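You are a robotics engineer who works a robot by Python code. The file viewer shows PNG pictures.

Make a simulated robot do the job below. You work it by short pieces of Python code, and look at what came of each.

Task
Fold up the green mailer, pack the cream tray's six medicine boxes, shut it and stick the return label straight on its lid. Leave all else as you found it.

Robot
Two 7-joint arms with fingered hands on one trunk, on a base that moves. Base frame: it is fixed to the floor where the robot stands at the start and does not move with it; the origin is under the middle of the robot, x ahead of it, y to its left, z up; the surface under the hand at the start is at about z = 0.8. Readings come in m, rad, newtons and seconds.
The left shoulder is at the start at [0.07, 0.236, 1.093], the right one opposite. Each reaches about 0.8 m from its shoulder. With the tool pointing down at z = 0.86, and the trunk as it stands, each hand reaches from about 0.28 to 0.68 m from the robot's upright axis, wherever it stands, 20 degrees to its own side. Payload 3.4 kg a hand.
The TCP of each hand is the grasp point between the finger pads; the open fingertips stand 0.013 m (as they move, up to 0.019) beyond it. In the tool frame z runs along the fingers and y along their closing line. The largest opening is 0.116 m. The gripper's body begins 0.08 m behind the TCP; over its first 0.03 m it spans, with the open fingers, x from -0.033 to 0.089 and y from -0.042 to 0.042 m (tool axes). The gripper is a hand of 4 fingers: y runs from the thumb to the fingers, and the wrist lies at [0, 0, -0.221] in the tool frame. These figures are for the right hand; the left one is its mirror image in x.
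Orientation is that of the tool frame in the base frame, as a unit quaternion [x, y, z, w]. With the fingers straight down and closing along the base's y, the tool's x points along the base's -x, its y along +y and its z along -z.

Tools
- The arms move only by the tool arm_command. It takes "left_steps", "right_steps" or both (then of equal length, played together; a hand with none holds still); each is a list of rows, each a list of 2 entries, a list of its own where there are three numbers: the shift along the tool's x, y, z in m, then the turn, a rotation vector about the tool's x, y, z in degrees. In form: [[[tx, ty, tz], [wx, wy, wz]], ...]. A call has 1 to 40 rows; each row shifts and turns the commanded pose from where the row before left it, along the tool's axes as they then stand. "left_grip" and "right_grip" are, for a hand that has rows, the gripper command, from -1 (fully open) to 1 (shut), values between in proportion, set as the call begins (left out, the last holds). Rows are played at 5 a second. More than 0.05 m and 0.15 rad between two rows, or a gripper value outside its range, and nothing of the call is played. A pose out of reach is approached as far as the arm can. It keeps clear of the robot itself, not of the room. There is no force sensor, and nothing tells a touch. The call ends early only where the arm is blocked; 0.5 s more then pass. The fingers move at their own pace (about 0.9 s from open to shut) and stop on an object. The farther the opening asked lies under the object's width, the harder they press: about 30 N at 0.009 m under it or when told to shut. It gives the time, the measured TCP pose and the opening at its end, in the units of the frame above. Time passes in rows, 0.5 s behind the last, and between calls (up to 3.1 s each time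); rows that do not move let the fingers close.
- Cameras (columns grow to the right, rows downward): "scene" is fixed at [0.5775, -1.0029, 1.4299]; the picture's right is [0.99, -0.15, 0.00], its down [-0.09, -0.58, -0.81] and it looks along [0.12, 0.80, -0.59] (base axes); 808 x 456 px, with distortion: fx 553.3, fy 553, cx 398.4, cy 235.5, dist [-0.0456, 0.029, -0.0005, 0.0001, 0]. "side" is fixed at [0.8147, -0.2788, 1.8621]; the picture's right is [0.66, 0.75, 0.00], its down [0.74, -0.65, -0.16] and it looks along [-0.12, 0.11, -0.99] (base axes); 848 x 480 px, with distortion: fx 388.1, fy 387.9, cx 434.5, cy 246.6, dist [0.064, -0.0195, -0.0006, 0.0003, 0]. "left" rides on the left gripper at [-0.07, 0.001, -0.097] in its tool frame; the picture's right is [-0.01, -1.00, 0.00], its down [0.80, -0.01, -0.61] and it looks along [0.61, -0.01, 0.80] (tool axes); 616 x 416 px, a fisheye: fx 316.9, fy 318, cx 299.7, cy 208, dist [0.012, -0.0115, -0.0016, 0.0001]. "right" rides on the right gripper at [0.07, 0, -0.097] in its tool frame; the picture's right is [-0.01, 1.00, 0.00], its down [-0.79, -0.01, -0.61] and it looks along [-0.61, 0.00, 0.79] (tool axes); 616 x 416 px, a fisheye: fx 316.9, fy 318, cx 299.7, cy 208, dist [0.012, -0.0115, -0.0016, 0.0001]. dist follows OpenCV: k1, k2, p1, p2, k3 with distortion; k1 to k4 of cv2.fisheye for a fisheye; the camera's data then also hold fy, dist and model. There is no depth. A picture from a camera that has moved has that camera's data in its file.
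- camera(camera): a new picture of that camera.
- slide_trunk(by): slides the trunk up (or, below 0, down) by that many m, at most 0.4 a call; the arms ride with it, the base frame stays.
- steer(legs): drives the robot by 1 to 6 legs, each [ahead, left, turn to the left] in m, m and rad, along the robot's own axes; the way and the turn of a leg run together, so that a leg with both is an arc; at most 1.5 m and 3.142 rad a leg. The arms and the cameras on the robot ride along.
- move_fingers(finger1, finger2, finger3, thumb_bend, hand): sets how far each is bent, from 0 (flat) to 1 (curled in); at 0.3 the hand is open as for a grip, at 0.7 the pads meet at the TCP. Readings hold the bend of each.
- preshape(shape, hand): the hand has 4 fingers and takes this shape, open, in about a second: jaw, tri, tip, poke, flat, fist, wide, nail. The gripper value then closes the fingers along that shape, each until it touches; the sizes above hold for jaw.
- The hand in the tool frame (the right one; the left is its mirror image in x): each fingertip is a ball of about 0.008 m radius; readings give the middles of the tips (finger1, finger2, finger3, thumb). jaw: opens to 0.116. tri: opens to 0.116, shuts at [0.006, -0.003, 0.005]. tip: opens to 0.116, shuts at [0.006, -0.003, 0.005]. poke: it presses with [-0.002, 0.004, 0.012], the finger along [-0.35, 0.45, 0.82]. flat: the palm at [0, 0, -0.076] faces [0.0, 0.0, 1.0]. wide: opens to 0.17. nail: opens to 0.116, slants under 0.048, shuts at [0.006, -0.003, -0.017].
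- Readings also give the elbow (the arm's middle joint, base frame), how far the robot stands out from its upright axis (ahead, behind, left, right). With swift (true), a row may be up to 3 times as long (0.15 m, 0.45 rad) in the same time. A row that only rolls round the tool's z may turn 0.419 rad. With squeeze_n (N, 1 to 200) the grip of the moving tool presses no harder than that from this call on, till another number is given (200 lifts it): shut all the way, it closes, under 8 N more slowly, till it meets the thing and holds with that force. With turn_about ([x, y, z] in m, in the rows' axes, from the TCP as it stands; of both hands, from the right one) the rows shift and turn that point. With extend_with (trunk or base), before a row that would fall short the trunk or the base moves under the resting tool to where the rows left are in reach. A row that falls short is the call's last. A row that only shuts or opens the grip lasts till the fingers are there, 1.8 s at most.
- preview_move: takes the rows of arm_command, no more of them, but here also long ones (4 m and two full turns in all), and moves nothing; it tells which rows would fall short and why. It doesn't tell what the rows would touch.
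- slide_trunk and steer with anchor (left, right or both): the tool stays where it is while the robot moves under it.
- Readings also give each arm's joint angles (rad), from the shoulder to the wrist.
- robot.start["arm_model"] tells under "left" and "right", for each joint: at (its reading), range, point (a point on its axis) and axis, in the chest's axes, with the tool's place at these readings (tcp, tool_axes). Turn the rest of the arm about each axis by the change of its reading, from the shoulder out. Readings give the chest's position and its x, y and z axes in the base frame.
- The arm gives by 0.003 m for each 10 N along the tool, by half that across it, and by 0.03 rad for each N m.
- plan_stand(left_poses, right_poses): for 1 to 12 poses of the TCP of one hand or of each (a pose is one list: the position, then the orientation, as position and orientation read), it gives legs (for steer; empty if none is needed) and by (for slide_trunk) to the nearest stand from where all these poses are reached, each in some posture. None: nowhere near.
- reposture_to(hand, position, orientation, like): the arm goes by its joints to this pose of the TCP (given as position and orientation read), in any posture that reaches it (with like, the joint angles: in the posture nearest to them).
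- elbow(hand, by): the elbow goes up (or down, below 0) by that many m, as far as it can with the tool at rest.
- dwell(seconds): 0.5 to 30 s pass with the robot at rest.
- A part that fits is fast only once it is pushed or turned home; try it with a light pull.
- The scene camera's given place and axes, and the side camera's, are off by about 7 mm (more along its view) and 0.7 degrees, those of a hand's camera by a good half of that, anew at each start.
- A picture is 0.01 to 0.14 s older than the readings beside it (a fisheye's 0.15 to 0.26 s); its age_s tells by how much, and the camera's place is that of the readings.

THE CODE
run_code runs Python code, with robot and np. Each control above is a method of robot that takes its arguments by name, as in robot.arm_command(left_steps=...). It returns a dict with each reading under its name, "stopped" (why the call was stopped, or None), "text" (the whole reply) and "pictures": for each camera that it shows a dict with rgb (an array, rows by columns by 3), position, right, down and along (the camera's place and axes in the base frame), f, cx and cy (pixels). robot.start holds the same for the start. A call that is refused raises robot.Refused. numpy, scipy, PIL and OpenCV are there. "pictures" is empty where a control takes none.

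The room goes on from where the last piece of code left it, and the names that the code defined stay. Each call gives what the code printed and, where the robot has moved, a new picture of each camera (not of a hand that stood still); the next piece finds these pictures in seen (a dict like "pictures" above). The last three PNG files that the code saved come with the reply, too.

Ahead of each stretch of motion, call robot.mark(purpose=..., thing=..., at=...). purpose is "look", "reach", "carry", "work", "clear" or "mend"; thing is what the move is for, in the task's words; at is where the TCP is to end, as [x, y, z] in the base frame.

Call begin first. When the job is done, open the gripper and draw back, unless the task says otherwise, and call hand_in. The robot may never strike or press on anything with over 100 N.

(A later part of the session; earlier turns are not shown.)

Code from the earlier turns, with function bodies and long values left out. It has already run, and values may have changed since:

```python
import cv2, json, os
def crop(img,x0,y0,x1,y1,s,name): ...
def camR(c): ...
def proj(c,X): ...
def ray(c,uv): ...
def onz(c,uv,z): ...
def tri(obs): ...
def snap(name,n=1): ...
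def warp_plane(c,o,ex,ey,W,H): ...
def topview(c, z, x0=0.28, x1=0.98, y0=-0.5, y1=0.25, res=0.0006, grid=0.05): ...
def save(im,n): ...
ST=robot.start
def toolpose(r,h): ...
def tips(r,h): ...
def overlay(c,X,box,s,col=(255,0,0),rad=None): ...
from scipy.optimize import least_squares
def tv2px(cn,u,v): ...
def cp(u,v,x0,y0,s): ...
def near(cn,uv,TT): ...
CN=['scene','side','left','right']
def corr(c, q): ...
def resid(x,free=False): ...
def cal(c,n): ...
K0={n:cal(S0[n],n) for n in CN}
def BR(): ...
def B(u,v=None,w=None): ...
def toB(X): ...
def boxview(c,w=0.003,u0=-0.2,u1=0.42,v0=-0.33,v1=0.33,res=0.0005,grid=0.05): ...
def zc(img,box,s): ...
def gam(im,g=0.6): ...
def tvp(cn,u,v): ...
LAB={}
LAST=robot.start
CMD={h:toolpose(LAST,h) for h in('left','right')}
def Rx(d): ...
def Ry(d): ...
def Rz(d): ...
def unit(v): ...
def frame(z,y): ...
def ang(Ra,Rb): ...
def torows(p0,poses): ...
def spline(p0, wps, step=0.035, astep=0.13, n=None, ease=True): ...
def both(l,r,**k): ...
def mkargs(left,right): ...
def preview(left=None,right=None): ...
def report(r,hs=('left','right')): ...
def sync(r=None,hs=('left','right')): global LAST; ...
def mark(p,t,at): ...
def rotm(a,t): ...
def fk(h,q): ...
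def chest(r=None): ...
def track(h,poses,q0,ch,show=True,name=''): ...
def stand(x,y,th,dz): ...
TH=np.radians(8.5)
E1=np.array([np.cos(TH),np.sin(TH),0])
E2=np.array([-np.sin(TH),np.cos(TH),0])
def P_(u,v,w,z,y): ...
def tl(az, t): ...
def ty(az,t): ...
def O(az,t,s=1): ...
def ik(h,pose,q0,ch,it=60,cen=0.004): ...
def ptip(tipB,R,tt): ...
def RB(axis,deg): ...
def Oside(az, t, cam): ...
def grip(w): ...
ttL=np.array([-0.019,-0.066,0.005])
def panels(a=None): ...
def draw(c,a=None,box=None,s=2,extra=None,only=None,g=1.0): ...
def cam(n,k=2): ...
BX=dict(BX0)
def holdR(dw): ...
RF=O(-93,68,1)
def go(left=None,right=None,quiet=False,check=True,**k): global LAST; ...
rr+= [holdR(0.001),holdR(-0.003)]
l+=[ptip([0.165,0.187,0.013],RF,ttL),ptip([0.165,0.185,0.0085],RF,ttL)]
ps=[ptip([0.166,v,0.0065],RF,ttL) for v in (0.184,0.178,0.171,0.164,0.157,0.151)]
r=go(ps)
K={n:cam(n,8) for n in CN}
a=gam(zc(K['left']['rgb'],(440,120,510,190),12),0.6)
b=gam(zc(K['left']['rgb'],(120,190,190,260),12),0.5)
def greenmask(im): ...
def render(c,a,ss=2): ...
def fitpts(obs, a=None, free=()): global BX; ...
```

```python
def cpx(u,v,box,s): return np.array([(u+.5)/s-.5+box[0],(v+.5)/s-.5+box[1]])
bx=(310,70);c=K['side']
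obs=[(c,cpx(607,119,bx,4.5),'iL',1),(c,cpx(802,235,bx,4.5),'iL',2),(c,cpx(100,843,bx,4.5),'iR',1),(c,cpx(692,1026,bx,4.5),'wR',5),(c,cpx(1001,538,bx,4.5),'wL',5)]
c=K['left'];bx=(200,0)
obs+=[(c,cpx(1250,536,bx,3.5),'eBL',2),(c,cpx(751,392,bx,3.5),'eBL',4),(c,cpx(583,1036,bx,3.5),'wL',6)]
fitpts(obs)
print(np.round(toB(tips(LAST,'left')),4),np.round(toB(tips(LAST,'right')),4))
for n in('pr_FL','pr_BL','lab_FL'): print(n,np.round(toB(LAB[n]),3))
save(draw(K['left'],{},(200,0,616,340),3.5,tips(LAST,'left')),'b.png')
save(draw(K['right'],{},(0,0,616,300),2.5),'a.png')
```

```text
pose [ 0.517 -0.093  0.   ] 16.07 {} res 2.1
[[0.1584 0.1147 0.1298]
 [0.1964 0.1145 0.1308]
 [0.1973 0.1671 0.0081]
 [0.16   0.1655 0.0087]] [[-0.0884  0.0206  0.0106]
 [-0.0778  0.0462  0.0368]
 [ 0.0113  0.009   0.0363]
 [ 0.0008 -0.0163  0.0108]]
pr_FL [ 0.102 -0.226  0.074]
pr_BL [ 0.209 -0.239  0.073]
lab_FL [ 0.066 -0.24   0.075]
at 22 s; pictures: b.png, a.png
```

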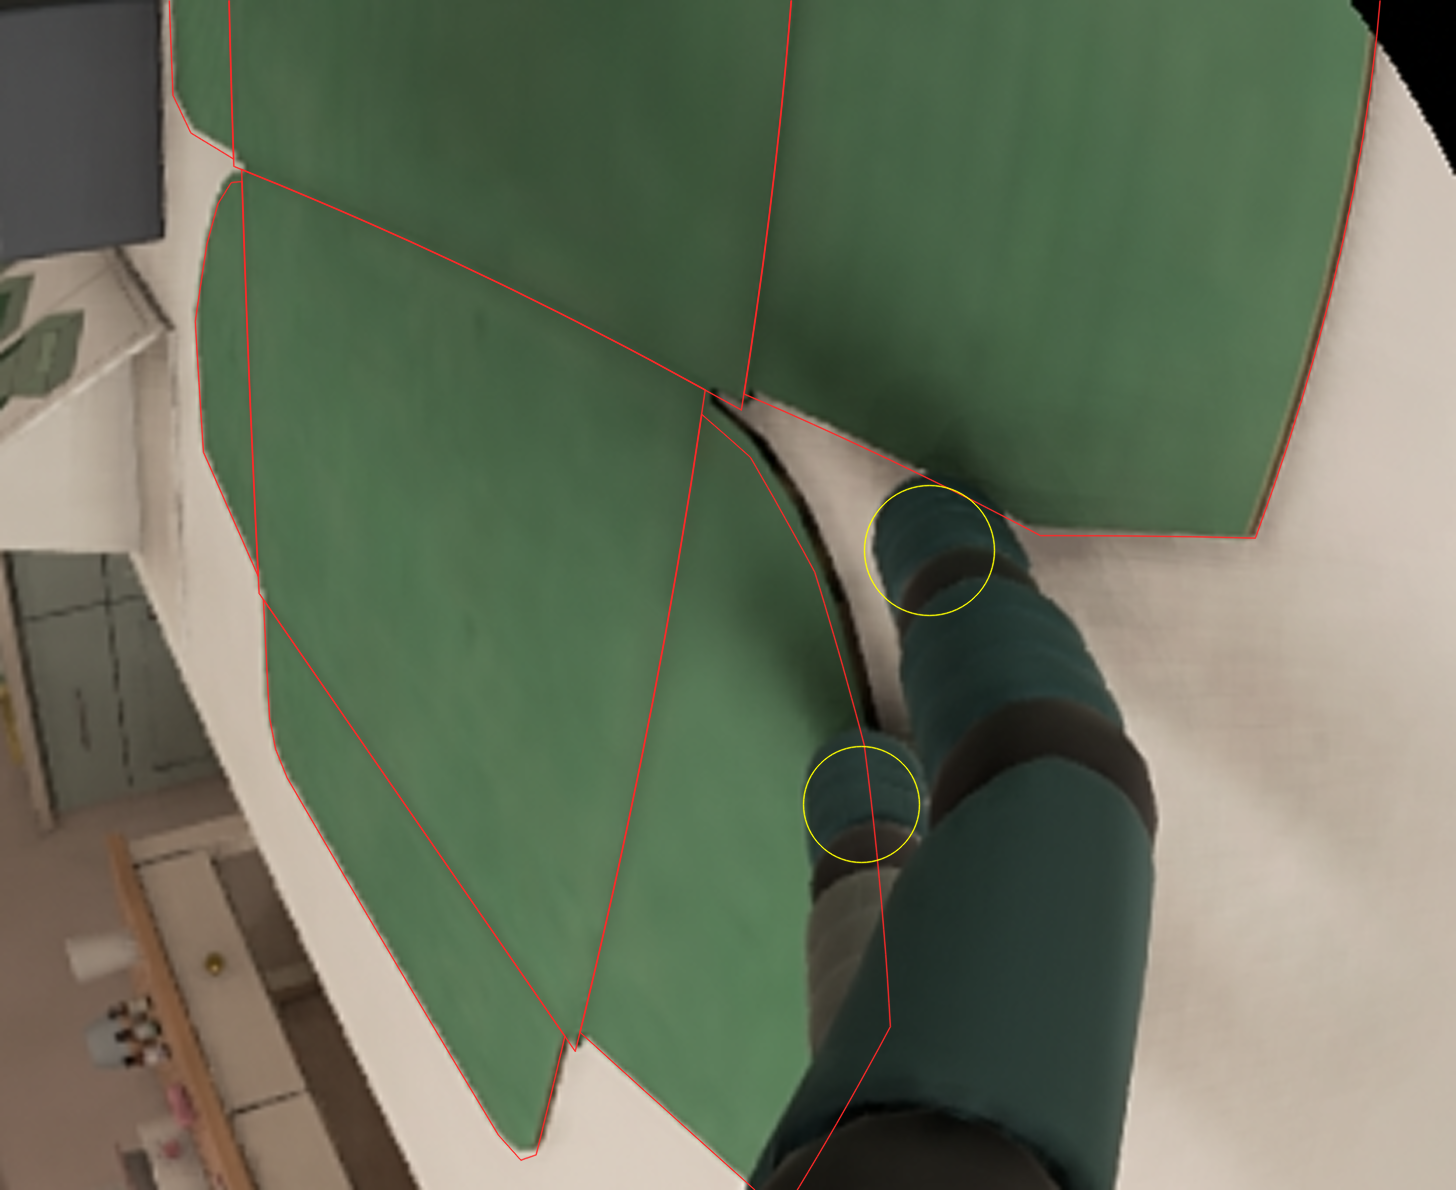

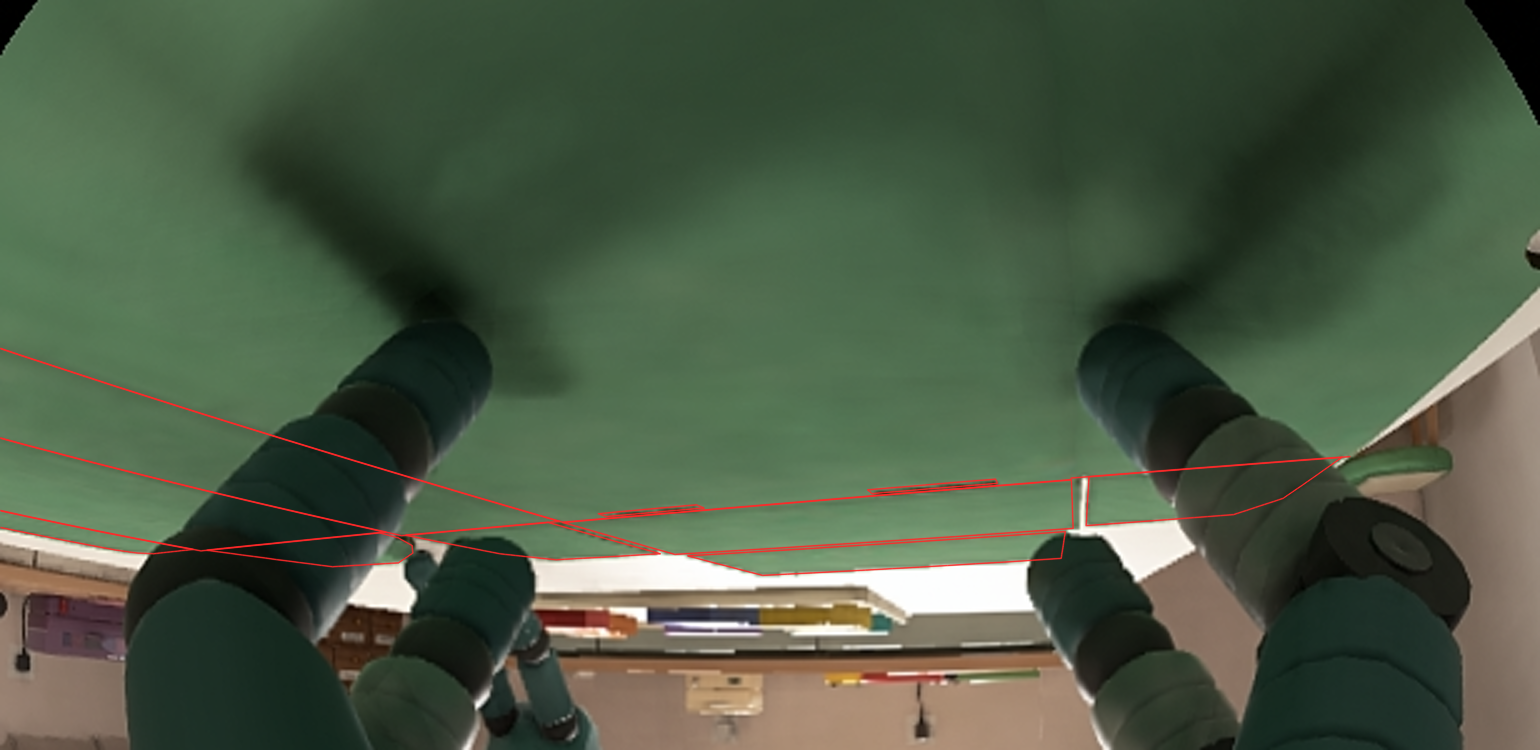

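```python
RH=Oside(0,22,-1); ttH=[0.019,0,0.005]
cur=CMD['right']
ps=spline(cur,[(cur[0]+[0,0,0.02],cur[1]),ptip([0.15,-0.15,0.05],RH,ttH),ptip([0.169,-0.165,0.022],RH,ttH)])+[ptip([0.169,-0.165,0.013],RH,ttH),ptip([0.169,-0.165,0.0075],RH,ttH)]
mark('reach','green mailer',ps[-1][0])
r=go(right=ps,right_grip=grip(0.002)); print(np.round(toB(tips(r,'right')),4),r['right_fingertips'],r['right_bend'])
K={n:cam(n,2) for n in CN}
save(draw(K['right'],{},None,2.2,tips(LAST,'right')),'a.png')
```

```text
right at [ 0.7414 -0.1982  0.8207] box [ 0.1865 -0.1632  0.0197] err mm [1.7 1.8 0.4] deg 0.4 w 0.0 q [ 0.98  0.53 -1.17  1.27 -2.28  1.16  2.15]
[[ 0.171  -0.1563  0.0079]
 [ 0.2064 -0.1586  0.0237]
 [ 0.2061 -0.1679  0.023 ]
 [ 0.1711 -0.1666  0.0082]] [[0.0188, 0.007, 0.005], [-0.0199, 0.0046, 0.0039], [-0.0194, -0.0047, 0.0044], [0.0186, -0.0033, 0.0048]] [0.71, 0.72, 0.72, 0.7]
at 25 s; pictures: scene, right, side, a.png
```

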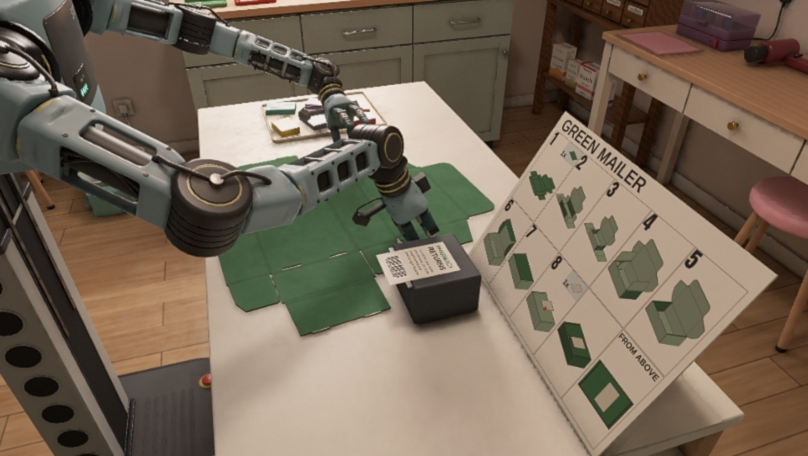

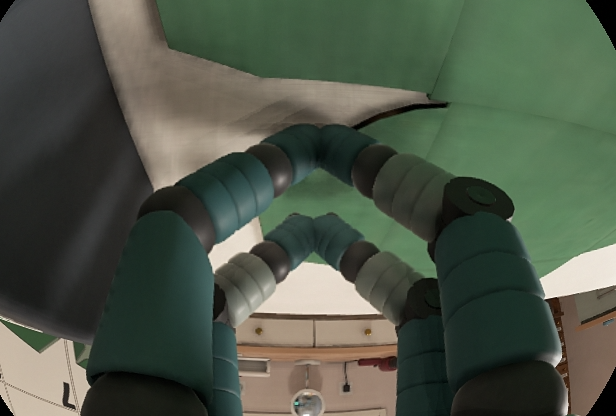

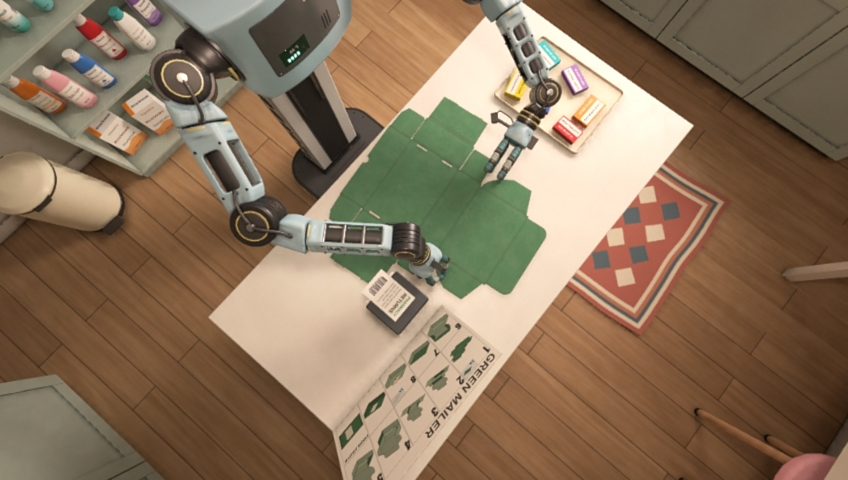

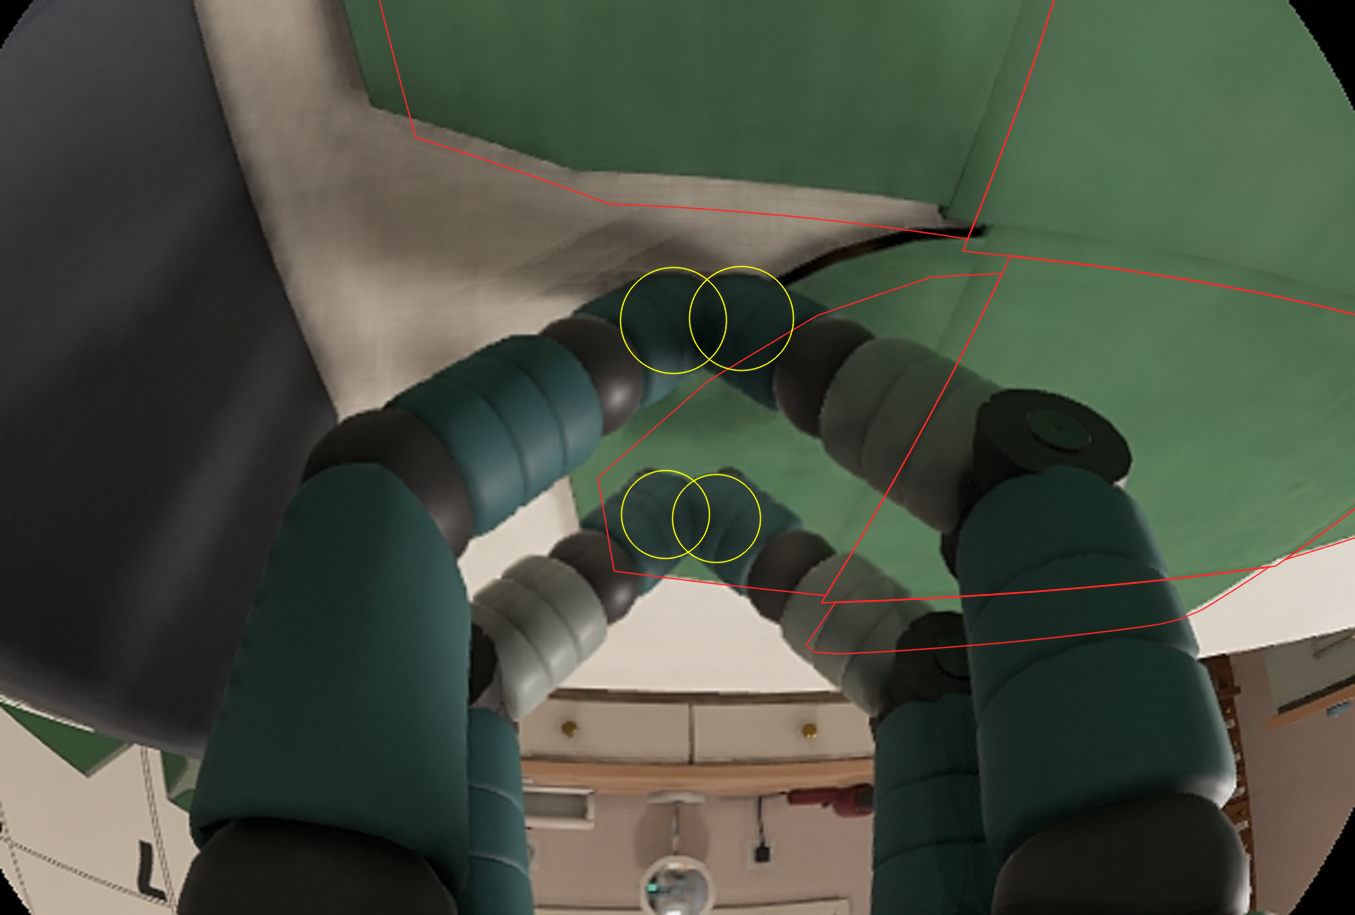

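```python
c=K['right'];obs=[(c,cpx(371,104,(0,0),2.2),'eBR',2),(c,cpx(572,171,(0,0),2.2),'eBR',3),(c,cpx(941,206,(0,0),2.2),'eBR',4)]
fitpts(obs)
print(np.round(toB(tips(LAST,'left')),4)[2:],np.round(toB(tips(LAST,'right')),4)[[0,3]])
def inbox(pose): return (toB(pose[0]),BR().T@pose[1])
def outbox(pb): return (B(pb[0]),BR()@pb[1])
pl=inbox(CMD['left']); pr=inbox(CMD['right'])
tl_=toB(tips(LAST,'left'))[3]; tr_=toB(tips(LAST,'right'))[3]
pl=(pl[0]+[0.159-tl_[0],0.003,0],pl[1]); pr=(pr[0]+[0.159-tr_[0],0,-0.0015],pr[1])
b0=dict(BX); b1=dict(c=0.361*E1+(b0['c']@E2)*E2,th=TH)
l=[];rr=[]
N=11; wts=np.r_[.25,.5,.8,np.ones(N-5),.7,.3]; ts=np.r_[0,np.cumsum(wts)/wts.sum()]
for t in ts:
    BX=dict(c=b0['c']+(b1['c']-b0['c'])*t,th=b0['th']+(b1['th']-b0['th'])*t); l.append(outbox(pl)); rr.append(outbox(pr))
BX=dict(b0); l=[((CMD['left'][0]+l[0][0])/2,l[0][1])]+l; rr=[((CMD['right'][0]+rr[0][0])/2-[0,0,.00075],rr[0][1])]+rr
BX=dict(b1)
mark('carry','green mailer',rr[-1][0])
r=go(l,rr); print(np.round(toB(tips(r,'left')),4)[2:],np.round(toB(tips(r,'right')),4)[[0,3]])
K={n:cam(n,3) for n in CN}
save(draw(K['side'],{},(270,30,550,290),4),'a.png')
```

```text
pose [ 0.5139 -0.0977  0.    ] 15.6 {} res 2.7
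[[0.1997 0.1664 0.0094]
 [0.162  0.1674 0.0092]] [[ 0.1765 -0.1511  0.0079]
 [ 0.1767 -0.1614  0.0082]]
left at [0.5359 0.0563 0.8723] box [0.1773 0.1491 0.0713] err mm [-1.4 -0.5  1.7] deg 0.2 w 0.1162 q [ 0.96  0.96 -1.49  1.5  -0.49  0.89  1.3 ]
right at [ 0.5791 -0.2488  0.8214] box [ 0.175  -0.1591  0.0204] err mm [2.4 0.7 2.6] deg 0.5 w 0.0 q [ 0.72  0.98 -1.19  2.07 -2.48  1.28  2.66]
[[0.1964 0.1688 0.0085]
 [0.1593 0.1685 0.008 ]] [[ 0.1594 -0.1522  0.0087]
 [ 0.1596 -0.1625  0.0089]]
at 28 s; pictures: scene, right, left, side, a.png
```

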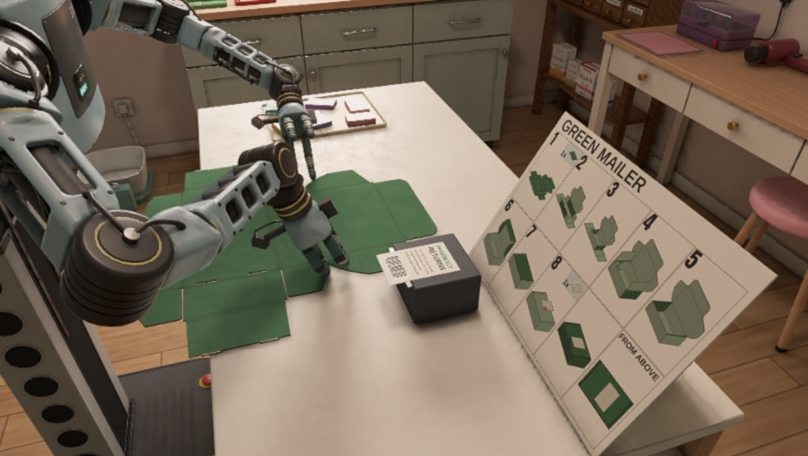

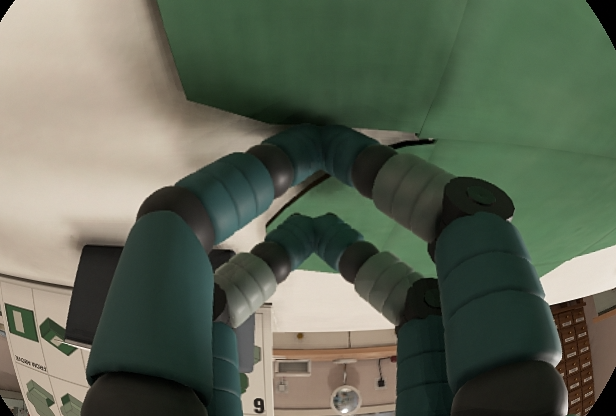

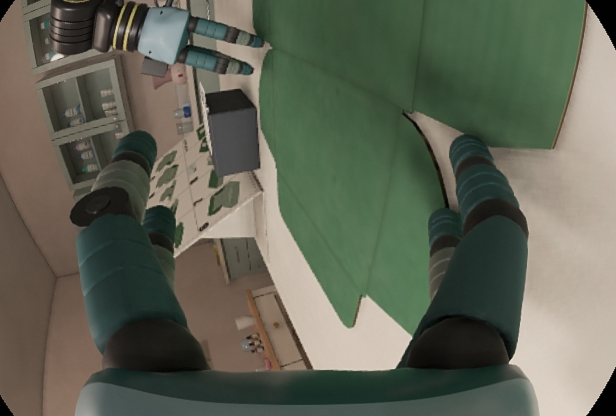

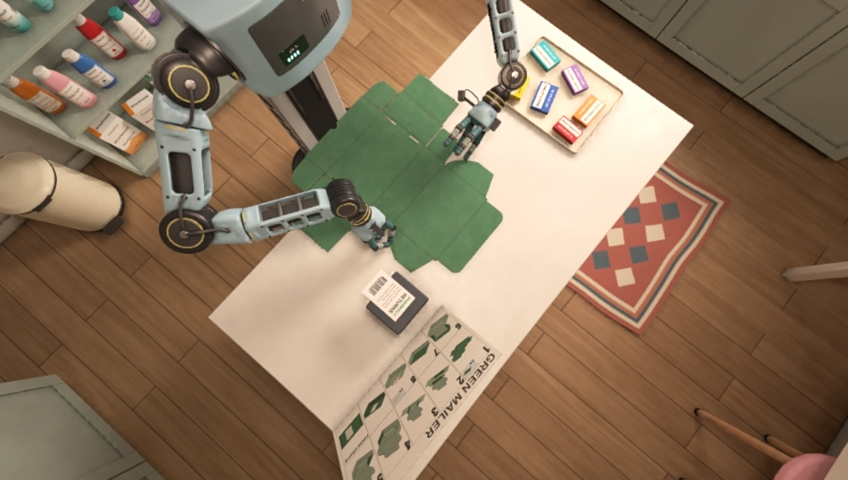

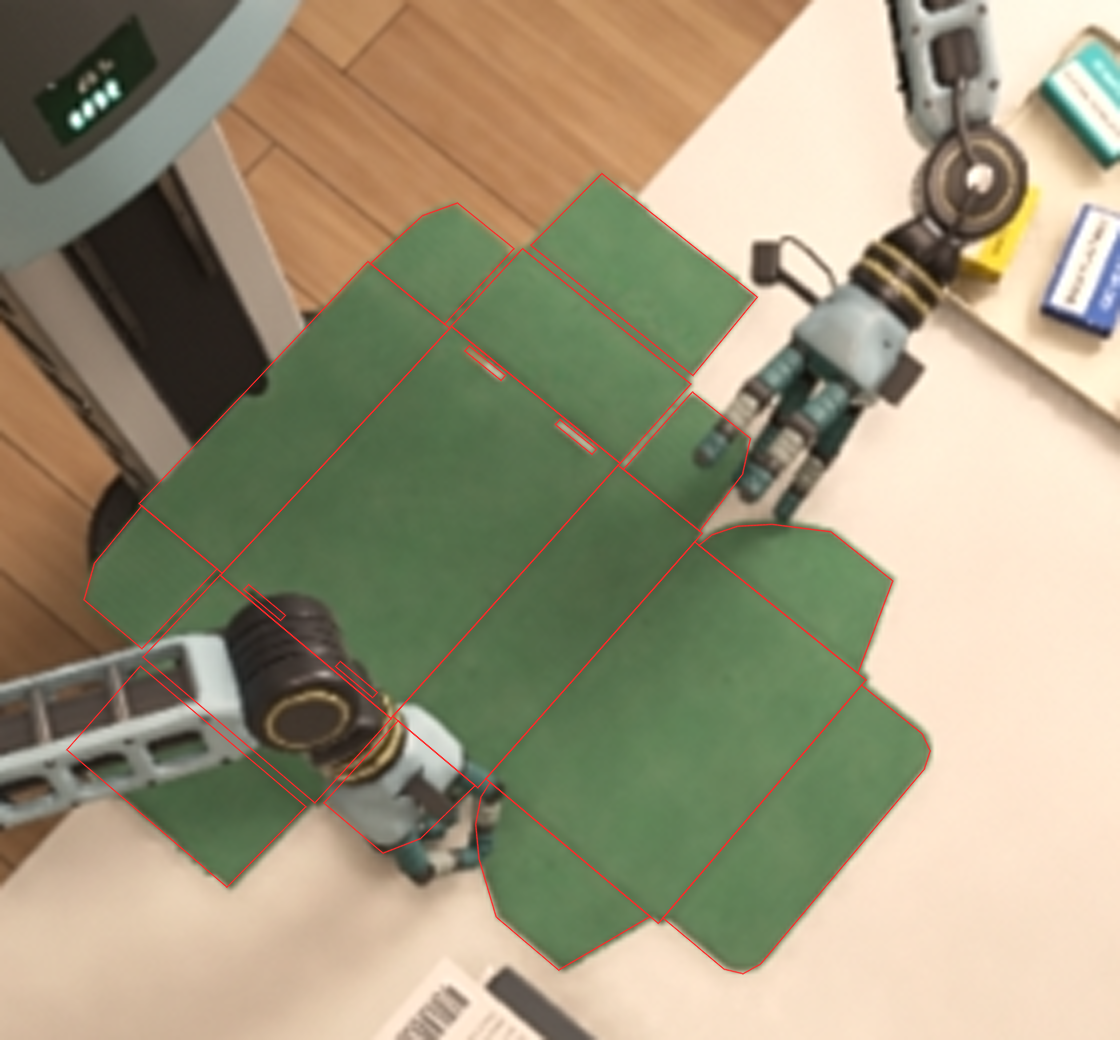

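```python
RF=O(-78,72,1)
cl=CMD['left'];cr=CMD['right']
l,rr=both([(cl[0]+BR()@[0.003,0.02,0.006],cl[1]),ptip([0.145,0.225,0.022],RF,ttL)],[(cr[0]+BR()@[0.002,0,0.02],cr[1]),ptip([0.13,-0.06,0.035],Oside(35,32,-1),ttH)])
mark('clear','green mailer',l[-1][0])
r=go(l,rr,right_grip=grip(0.073))
def hold2(dw=0,al=0,az=70,t=42):
    R=Oside(az,t,-1); p,R=ptip([-0.030,0.01,0.0100+dw],R,ttH)
    Q=RB('y',-al); e=B(-0.046,0,0); return (e+Q@(p-e),Q@R)
c=-0.05*E1+(BX['c']@E2)*E2; ch=stand(c[0],c[1],TH,0.1)
track('right',[hold2(0),hold2(0),hold2(0,10),hold2(0,20)],LAST['right_joint angles'],ch,name='lever')
track('left',[CMD['left']]*2+[ptip([0.15,0.11,0.02],O(-80,80,1),ttL)],LAST['left_joint angles'],ch,name='fork');
```

```text
left at [0.5141 0.1179 0.8878] box [0.1649 0.2132 0.0868] err mm [-2.  -0.4  0.5] deg 0.2 w 0.1162 q [ 0.81  1.21 -1.4   1.66 -0.29  0.8   1.16]
right at [ 0.5316 -0.1483  0.8496] box [ 0.1428 -0.0526  0.0486] err mm [ 1.8 -0.4 -0.7] deg 0.3 w 0.0722 q [ 0.74  0.93 -1.28  2.23 -2.54  1.1   2.28]
lever right maxerr 0.000 0.00 q [ 0.26  0.71 -1.08  2.16 -2.86  0.75  1.5 ] margin [1.41 1.11 1.12 0.35 0.   1.26 1.31] elbow [ 0.17 -0.55  0.98]
fork left maxerr 0.000 0.00 q [ 0.97  0.58 -1.36  0.82 -0.28  1.11  1.18] margin [1.94 0.98 1.15 0.76 2.53 0.79 1.78] elbow [0.19 0.22 1.06]
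at 30 s; pictures: scene, right, left, side
```

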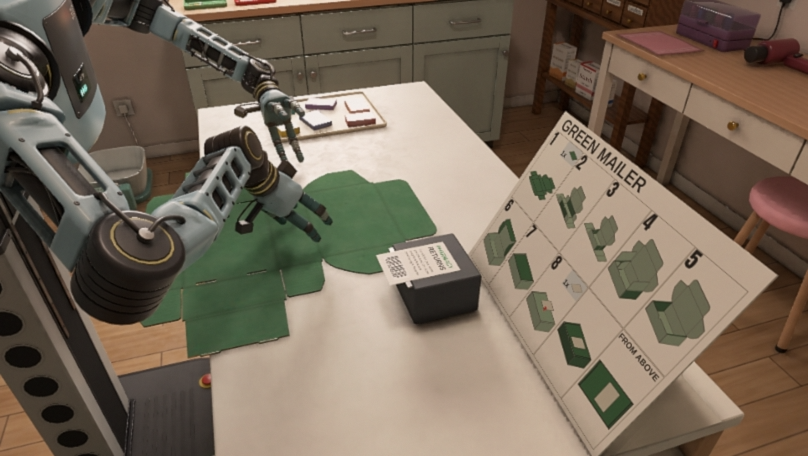

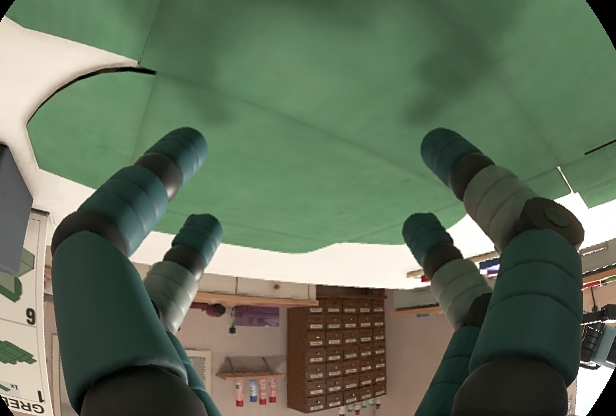

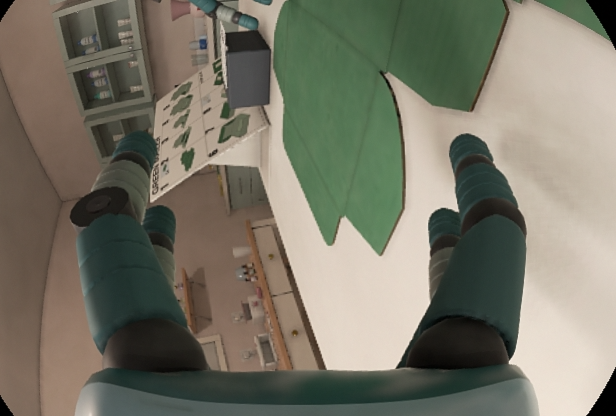

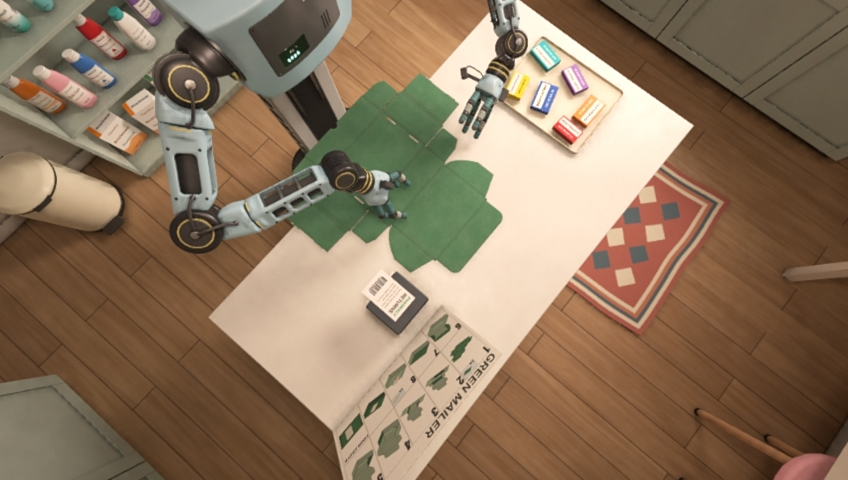

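```python
mark('reach','green mailer',hold2()[0])
r=robot.steer(legs=[[-0.14,0,0]],anchor='left'); sync(r); report(r); print(r['robot x, y, heading'])
ps=spline(CMD['right'],[hold2(0.012)],step=0.025)+[hold2(0.004),hold2(0.0)]
r=go(right=ps); print(np.round(toB(tips(r,'right')),4))
K={n:cam(n,3) for n in CN}
save(draw(K['right'],{},(0,0,616,300),2.4),'a.png');save(draw(K['left'],{},(200,0,616,300),3),'b.png')
preview(right=[hold2(0,a) for a in (4,8,12,16,20)]);
```

```text
left at [0.5155 0.1184 0.8873] box [0.1663 0.2135 0.0863] err mm [0. 0. 0.] deg 0.0 w 0.1162 q [ 1.02  0.71 -1.38  0.87 -0.37  1.13  1.26]
right at [ 0.3947 -0.1696  0.8504] box [ 0.0043 -0.0535  0.0494] err mm [0. 0. 0.] deg 0.0 w 0.0722 q [ 0.74  0.93 -1.28  2.23 -2.55  1.1   2.29]
[-0.0414, -0.1462, 0.156]
right at [ 0.3531 -0.1012  0.8287] box [-0.0267  0.0203  0.0277] err mm [-0.4  0.2  1.3] deg 0.2 w 0.0723 q [ 0.8   0.88 -1.43  2.08 -2.22  0.68  1.57]
[[-0.071   0.025   0.011 ]
 [-0.0624  0.051   0.0366]
 [ 0.0211  0.0212  0.0368]
 [ 0.0108 -0.0055  0.0122]]
every row is in reach
right fingertips at the last pose, as now bent (base frame): [[0.306, -0.103, 0.802], [0.302, -0.077, 0.829], [0.383, -0.095, 0.857], [0.387, -0.122, 0.83]]
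at 36 s; pictures: scene, right, side, a.png, b.png
```

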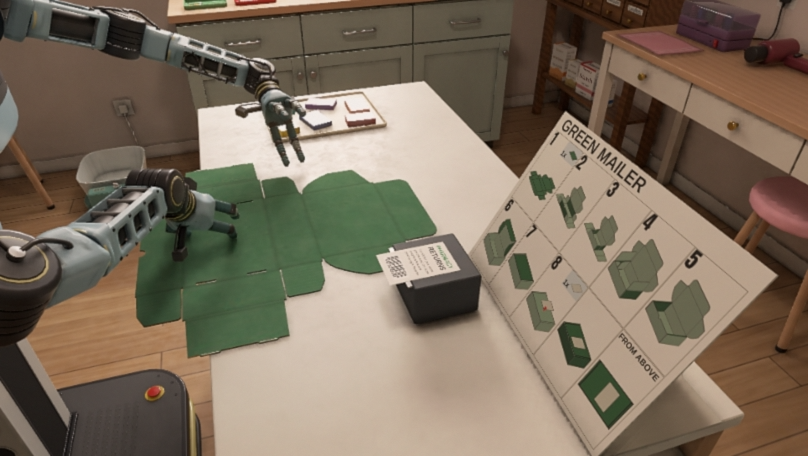

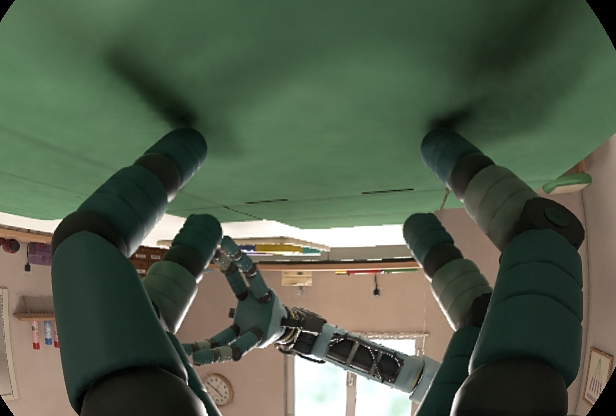

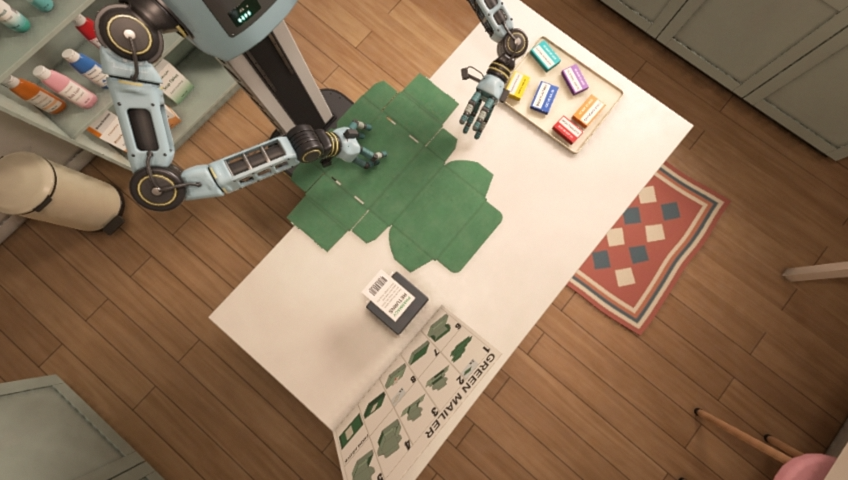

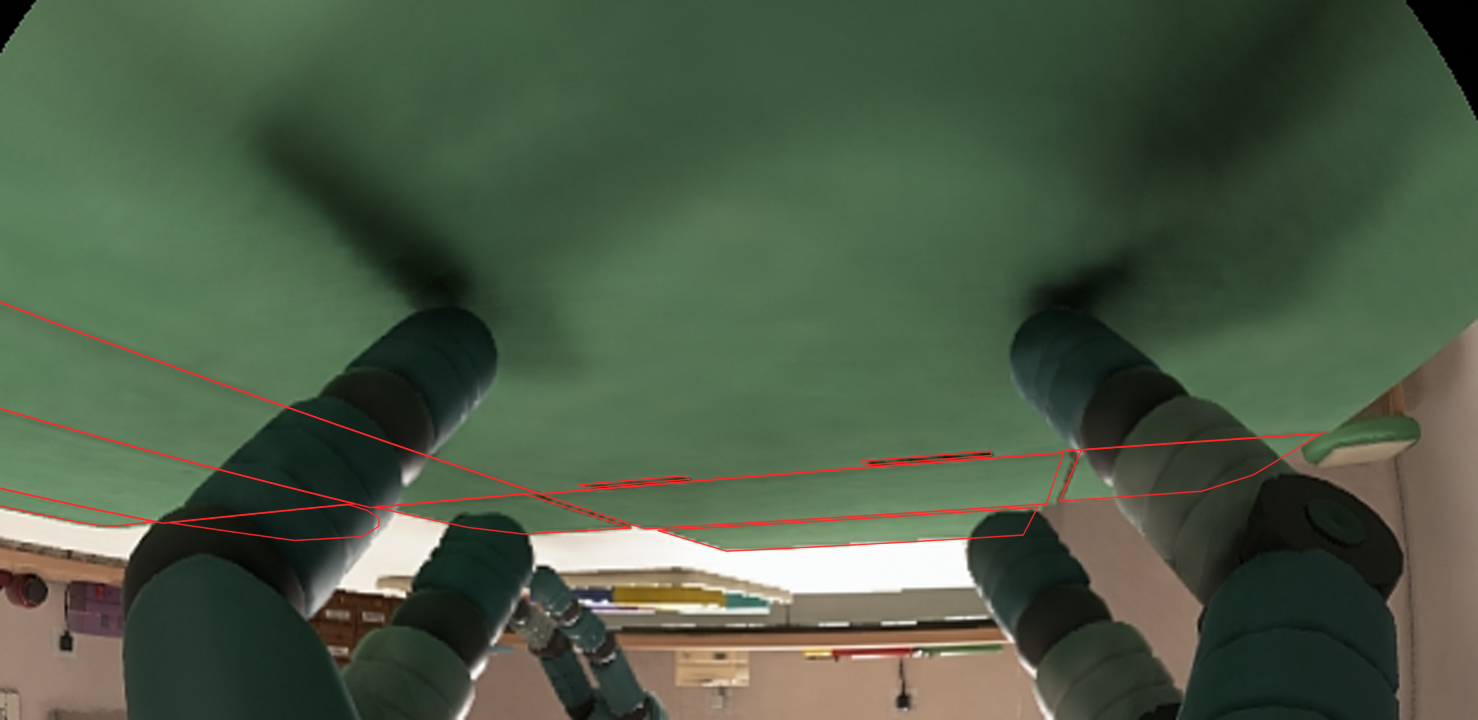

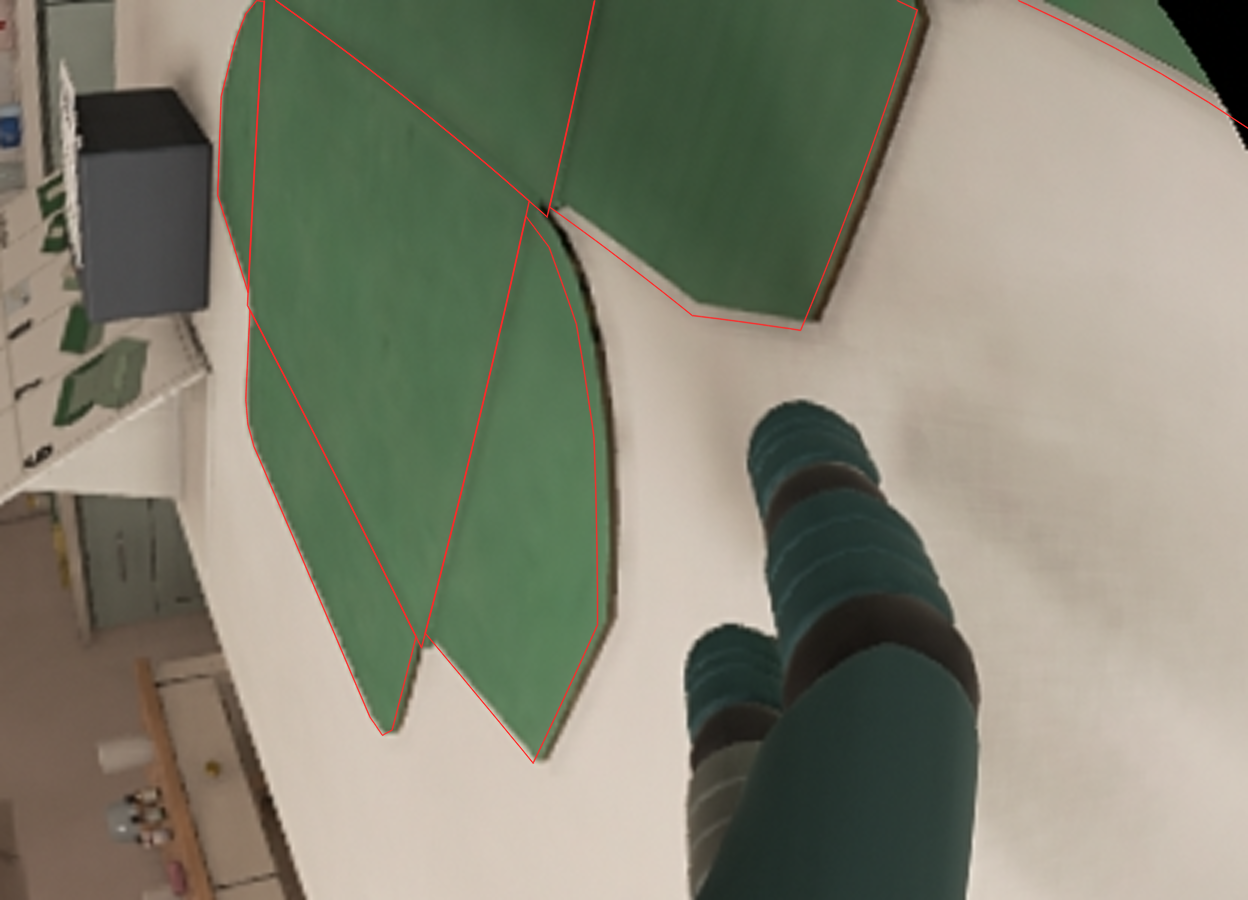

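```python
mark('work','green mailer back wall',hold2(0,20)[0])
r=go(right=[hold2(0,a) for a in (2,6,10,14,18,20)]); print(np.round(toB(tips(r,'right')),4))
K={n:cam(n,3) for n in CN}
save(draw(K['scene'],None,(120,120,460,370),4),'a.png');save(draw(K['left'],None,(100,0,616,330),2.6),'b.png')
```

```text
right at [ 0.3426 -0.1026  0.8332] box [-0.0373  0.0205  0.0322] err mm [-0.8  0.4  0.6] deg 0.4 w 0.0736 q [ 0.42  0.9  -1.22  2.21 -2.86  0.64  1.66]
[[-0.0735  0.0249  0.0016]
 [-0.0741  0.0509  0.0285]
 [ 0.0046  0.0216  0.0568]
 [ 0.004  -0.005   0.0313]]
at 38 s; pictures: scene, right, side, a.png, b.png
```

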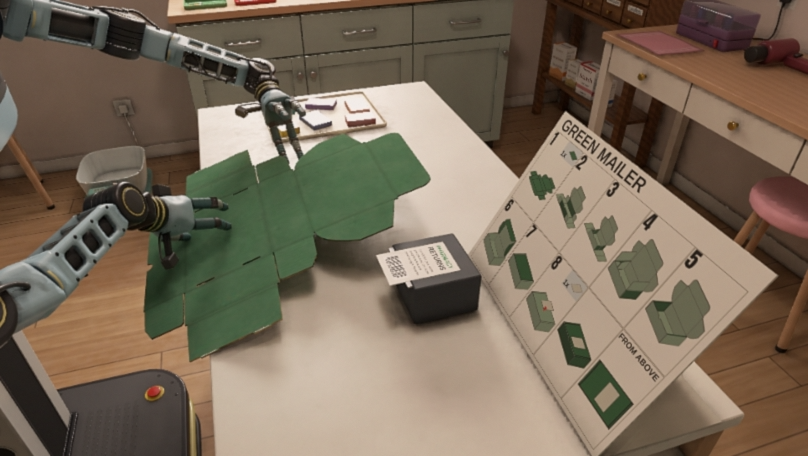

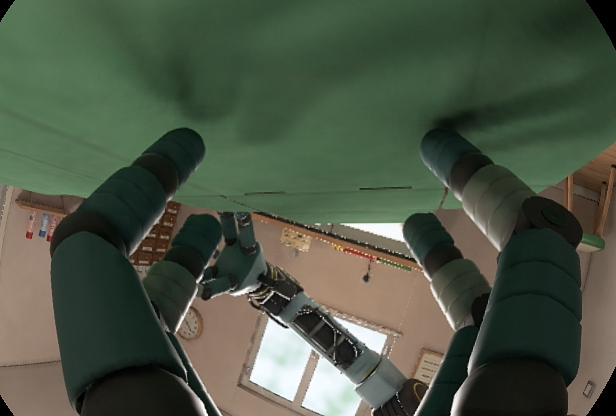

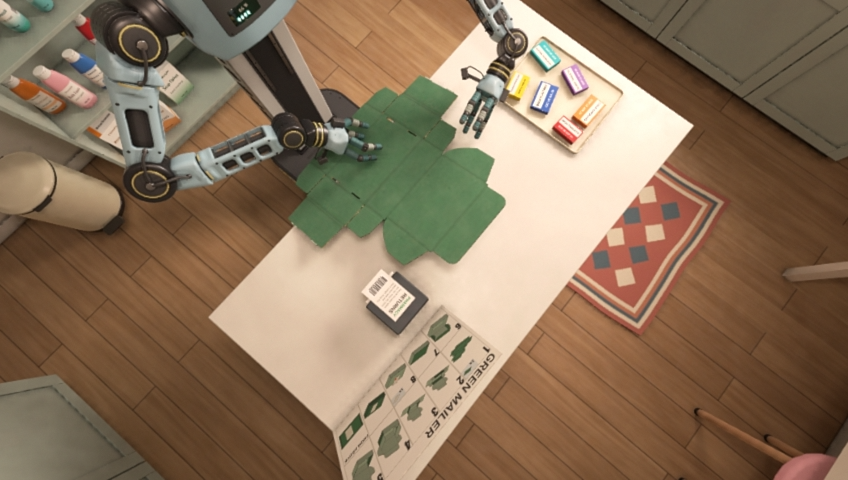

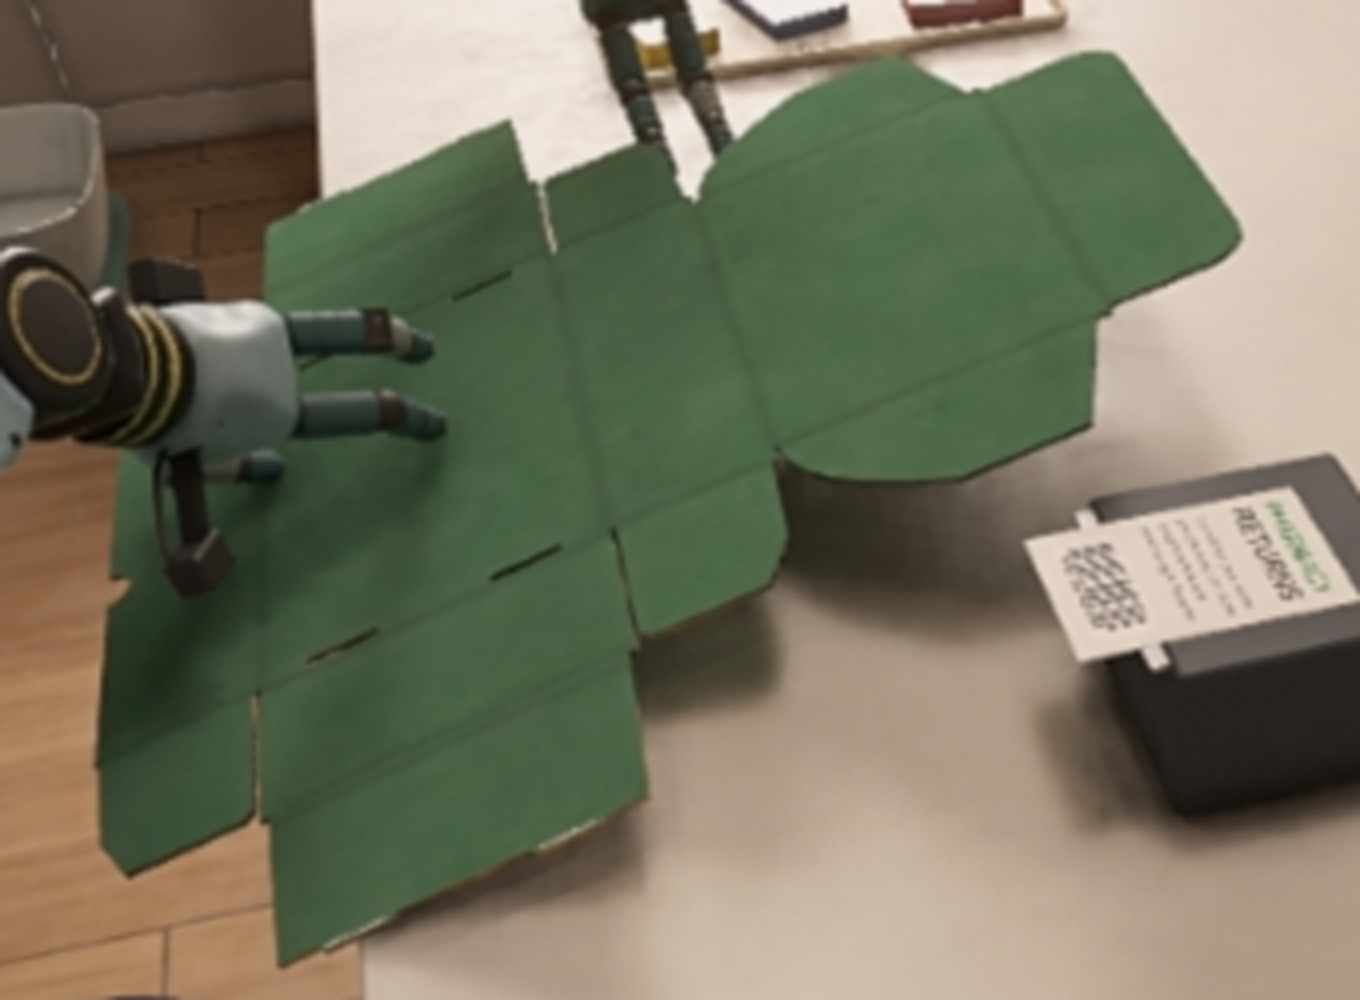

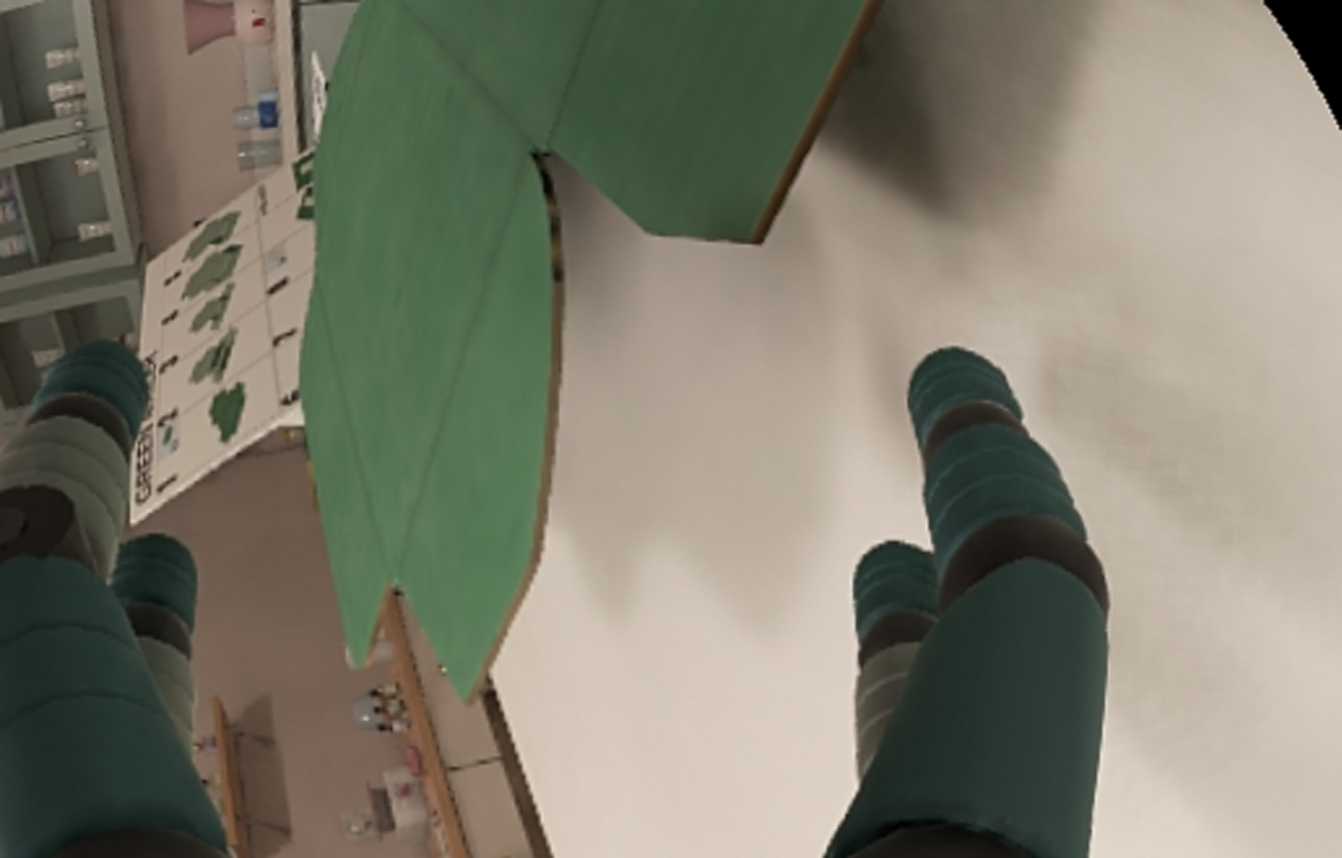

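```python
_pan=panels
def panels(a=None):
    a=a or {}; P=_pan(a); al=a.get('pitch',0)
    if al:
        e=np.array([(0.315-BX['c']@E1),0,0]); Q=Ry(-al); P={k:(v-e)@Q.T+e for k,v in P.items()}
    return P
c=K['scene'];bx=(120,120)
obs=[(c,cpx(u,v,bx,4),n,i) for u,v,n,i in [(697,203,'lid',3),(778,450,'lid',0),(510,121,'iL',2),(649,797,'iR',2),(279,967,'iR',1),(900,56,'wL',5),(1092,426,'wR',5),(553,254,'base',2),(615,530,'base',1),(256,693,'base',0),(98,768,'F',1),(1108,313,'lid',1),(975,91,'lid',2)]]
c=K['left'];bx=(100,0)
obs+=[(c,cpx(u,v,bx,2.6),n,i) for u,v,n,i in [(755,240,'eBL',2),(648,233,'eBL',3),(537,153,'lid',3),(468,700,'wL',5)]]
A=fitpts(obs,{'pitch':17},('pitch','B','lid','oL','oR','eBL','wL','F'))
P=panels(A); print(np.round(P['eBL'],3),np.round(P['wL'],3),np.round(P['B'],3),np.round(P['tuck'][3],3))
```

```text
pose [ 0.382 -0.118  0.   ] 9.08 {'pitch': 16.7, 'B': -4.6, 'lid': 4.7, 'oL': -0.5, 'oR': 0.7, 'eBL': -0.3, 'wL': -5.6, 'F': -1.8} res 3.3
[[0.08  0.122 0.039]
 [0.08  0.2   0.039]
 [0.134 0.2   0.051]
 [0.146 0.175 0.053]
 [0.15  0.122 0.054]] [[0.156 0.114 0.056]
 [0.159 0.126 0.056]
 [0.169 0.143 0.057]
 [0.186 0.16  0.06 ]
 [0.222 0.183 0.069]
 [0.276 0.183 0.085]
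 [0.297 0.114 0.099]] [[ 0.075 -0.122  0.038]
 [ 0.153 -0.122  0.055]
 [ 0.153  0.122  0.055]
 [ 0.075  0.122  0.038]] [ 0.373 -0.09   0.122]
at 38 s; pictures: none, as the robot has not moved
```

```python
c=K0['right']; p,R=toolpose(ST,'right')
def onx(uv,x):
    o=R.T@(c['position']-p); d=R.T@ray(c,uv)[0]; return o+d*(x-o[0])/d[0]
print('cam',np.round(R.T@(c['position']-p),4))
for nm,pts in {'b30':[(122,170),(94,237),(140,415),(499,175),(550,220)],'b43':[(150,172),(86,238),(138,410),(477,176),(551,220)],'b45':[(160,170),(88,238),(470,175),(552,220)],'b71':[(270,170),(175,216),(140,410),(372,168),(478,205)]}.items():
    print(nm,[np.round(onx(uv,0.019)[1:],4).tolist() for uv in pts])
```

```text
cam [ 0.0635 -0.004  -0.0892]
b30 [[-0.0617, -0.01], [-0.054, -0.0417], [-0.0274, -0.0794], [0.0584, -0.0136], [0.0643, -0.0363]]
b43 [[-0.0501, -0.0122], [-0.0564, -0.0422], [-0.0279, -0.0787], [0.0491, -0.0148], [0.0647, -0.0364]]
b45 [[-0.047, -0.0112], [-0.0557, -0.0421], [0.0467, -0.0144], [0.0651, -0.0364]]
b71 [[-0.013, -0.0129], [-0.0343, -0.0334], [-0.0275, -0.0786], [0.0159, -0.0118], [0.042, -0.0295]]
at 38 s; pictures: none, as the robot has not moved
```

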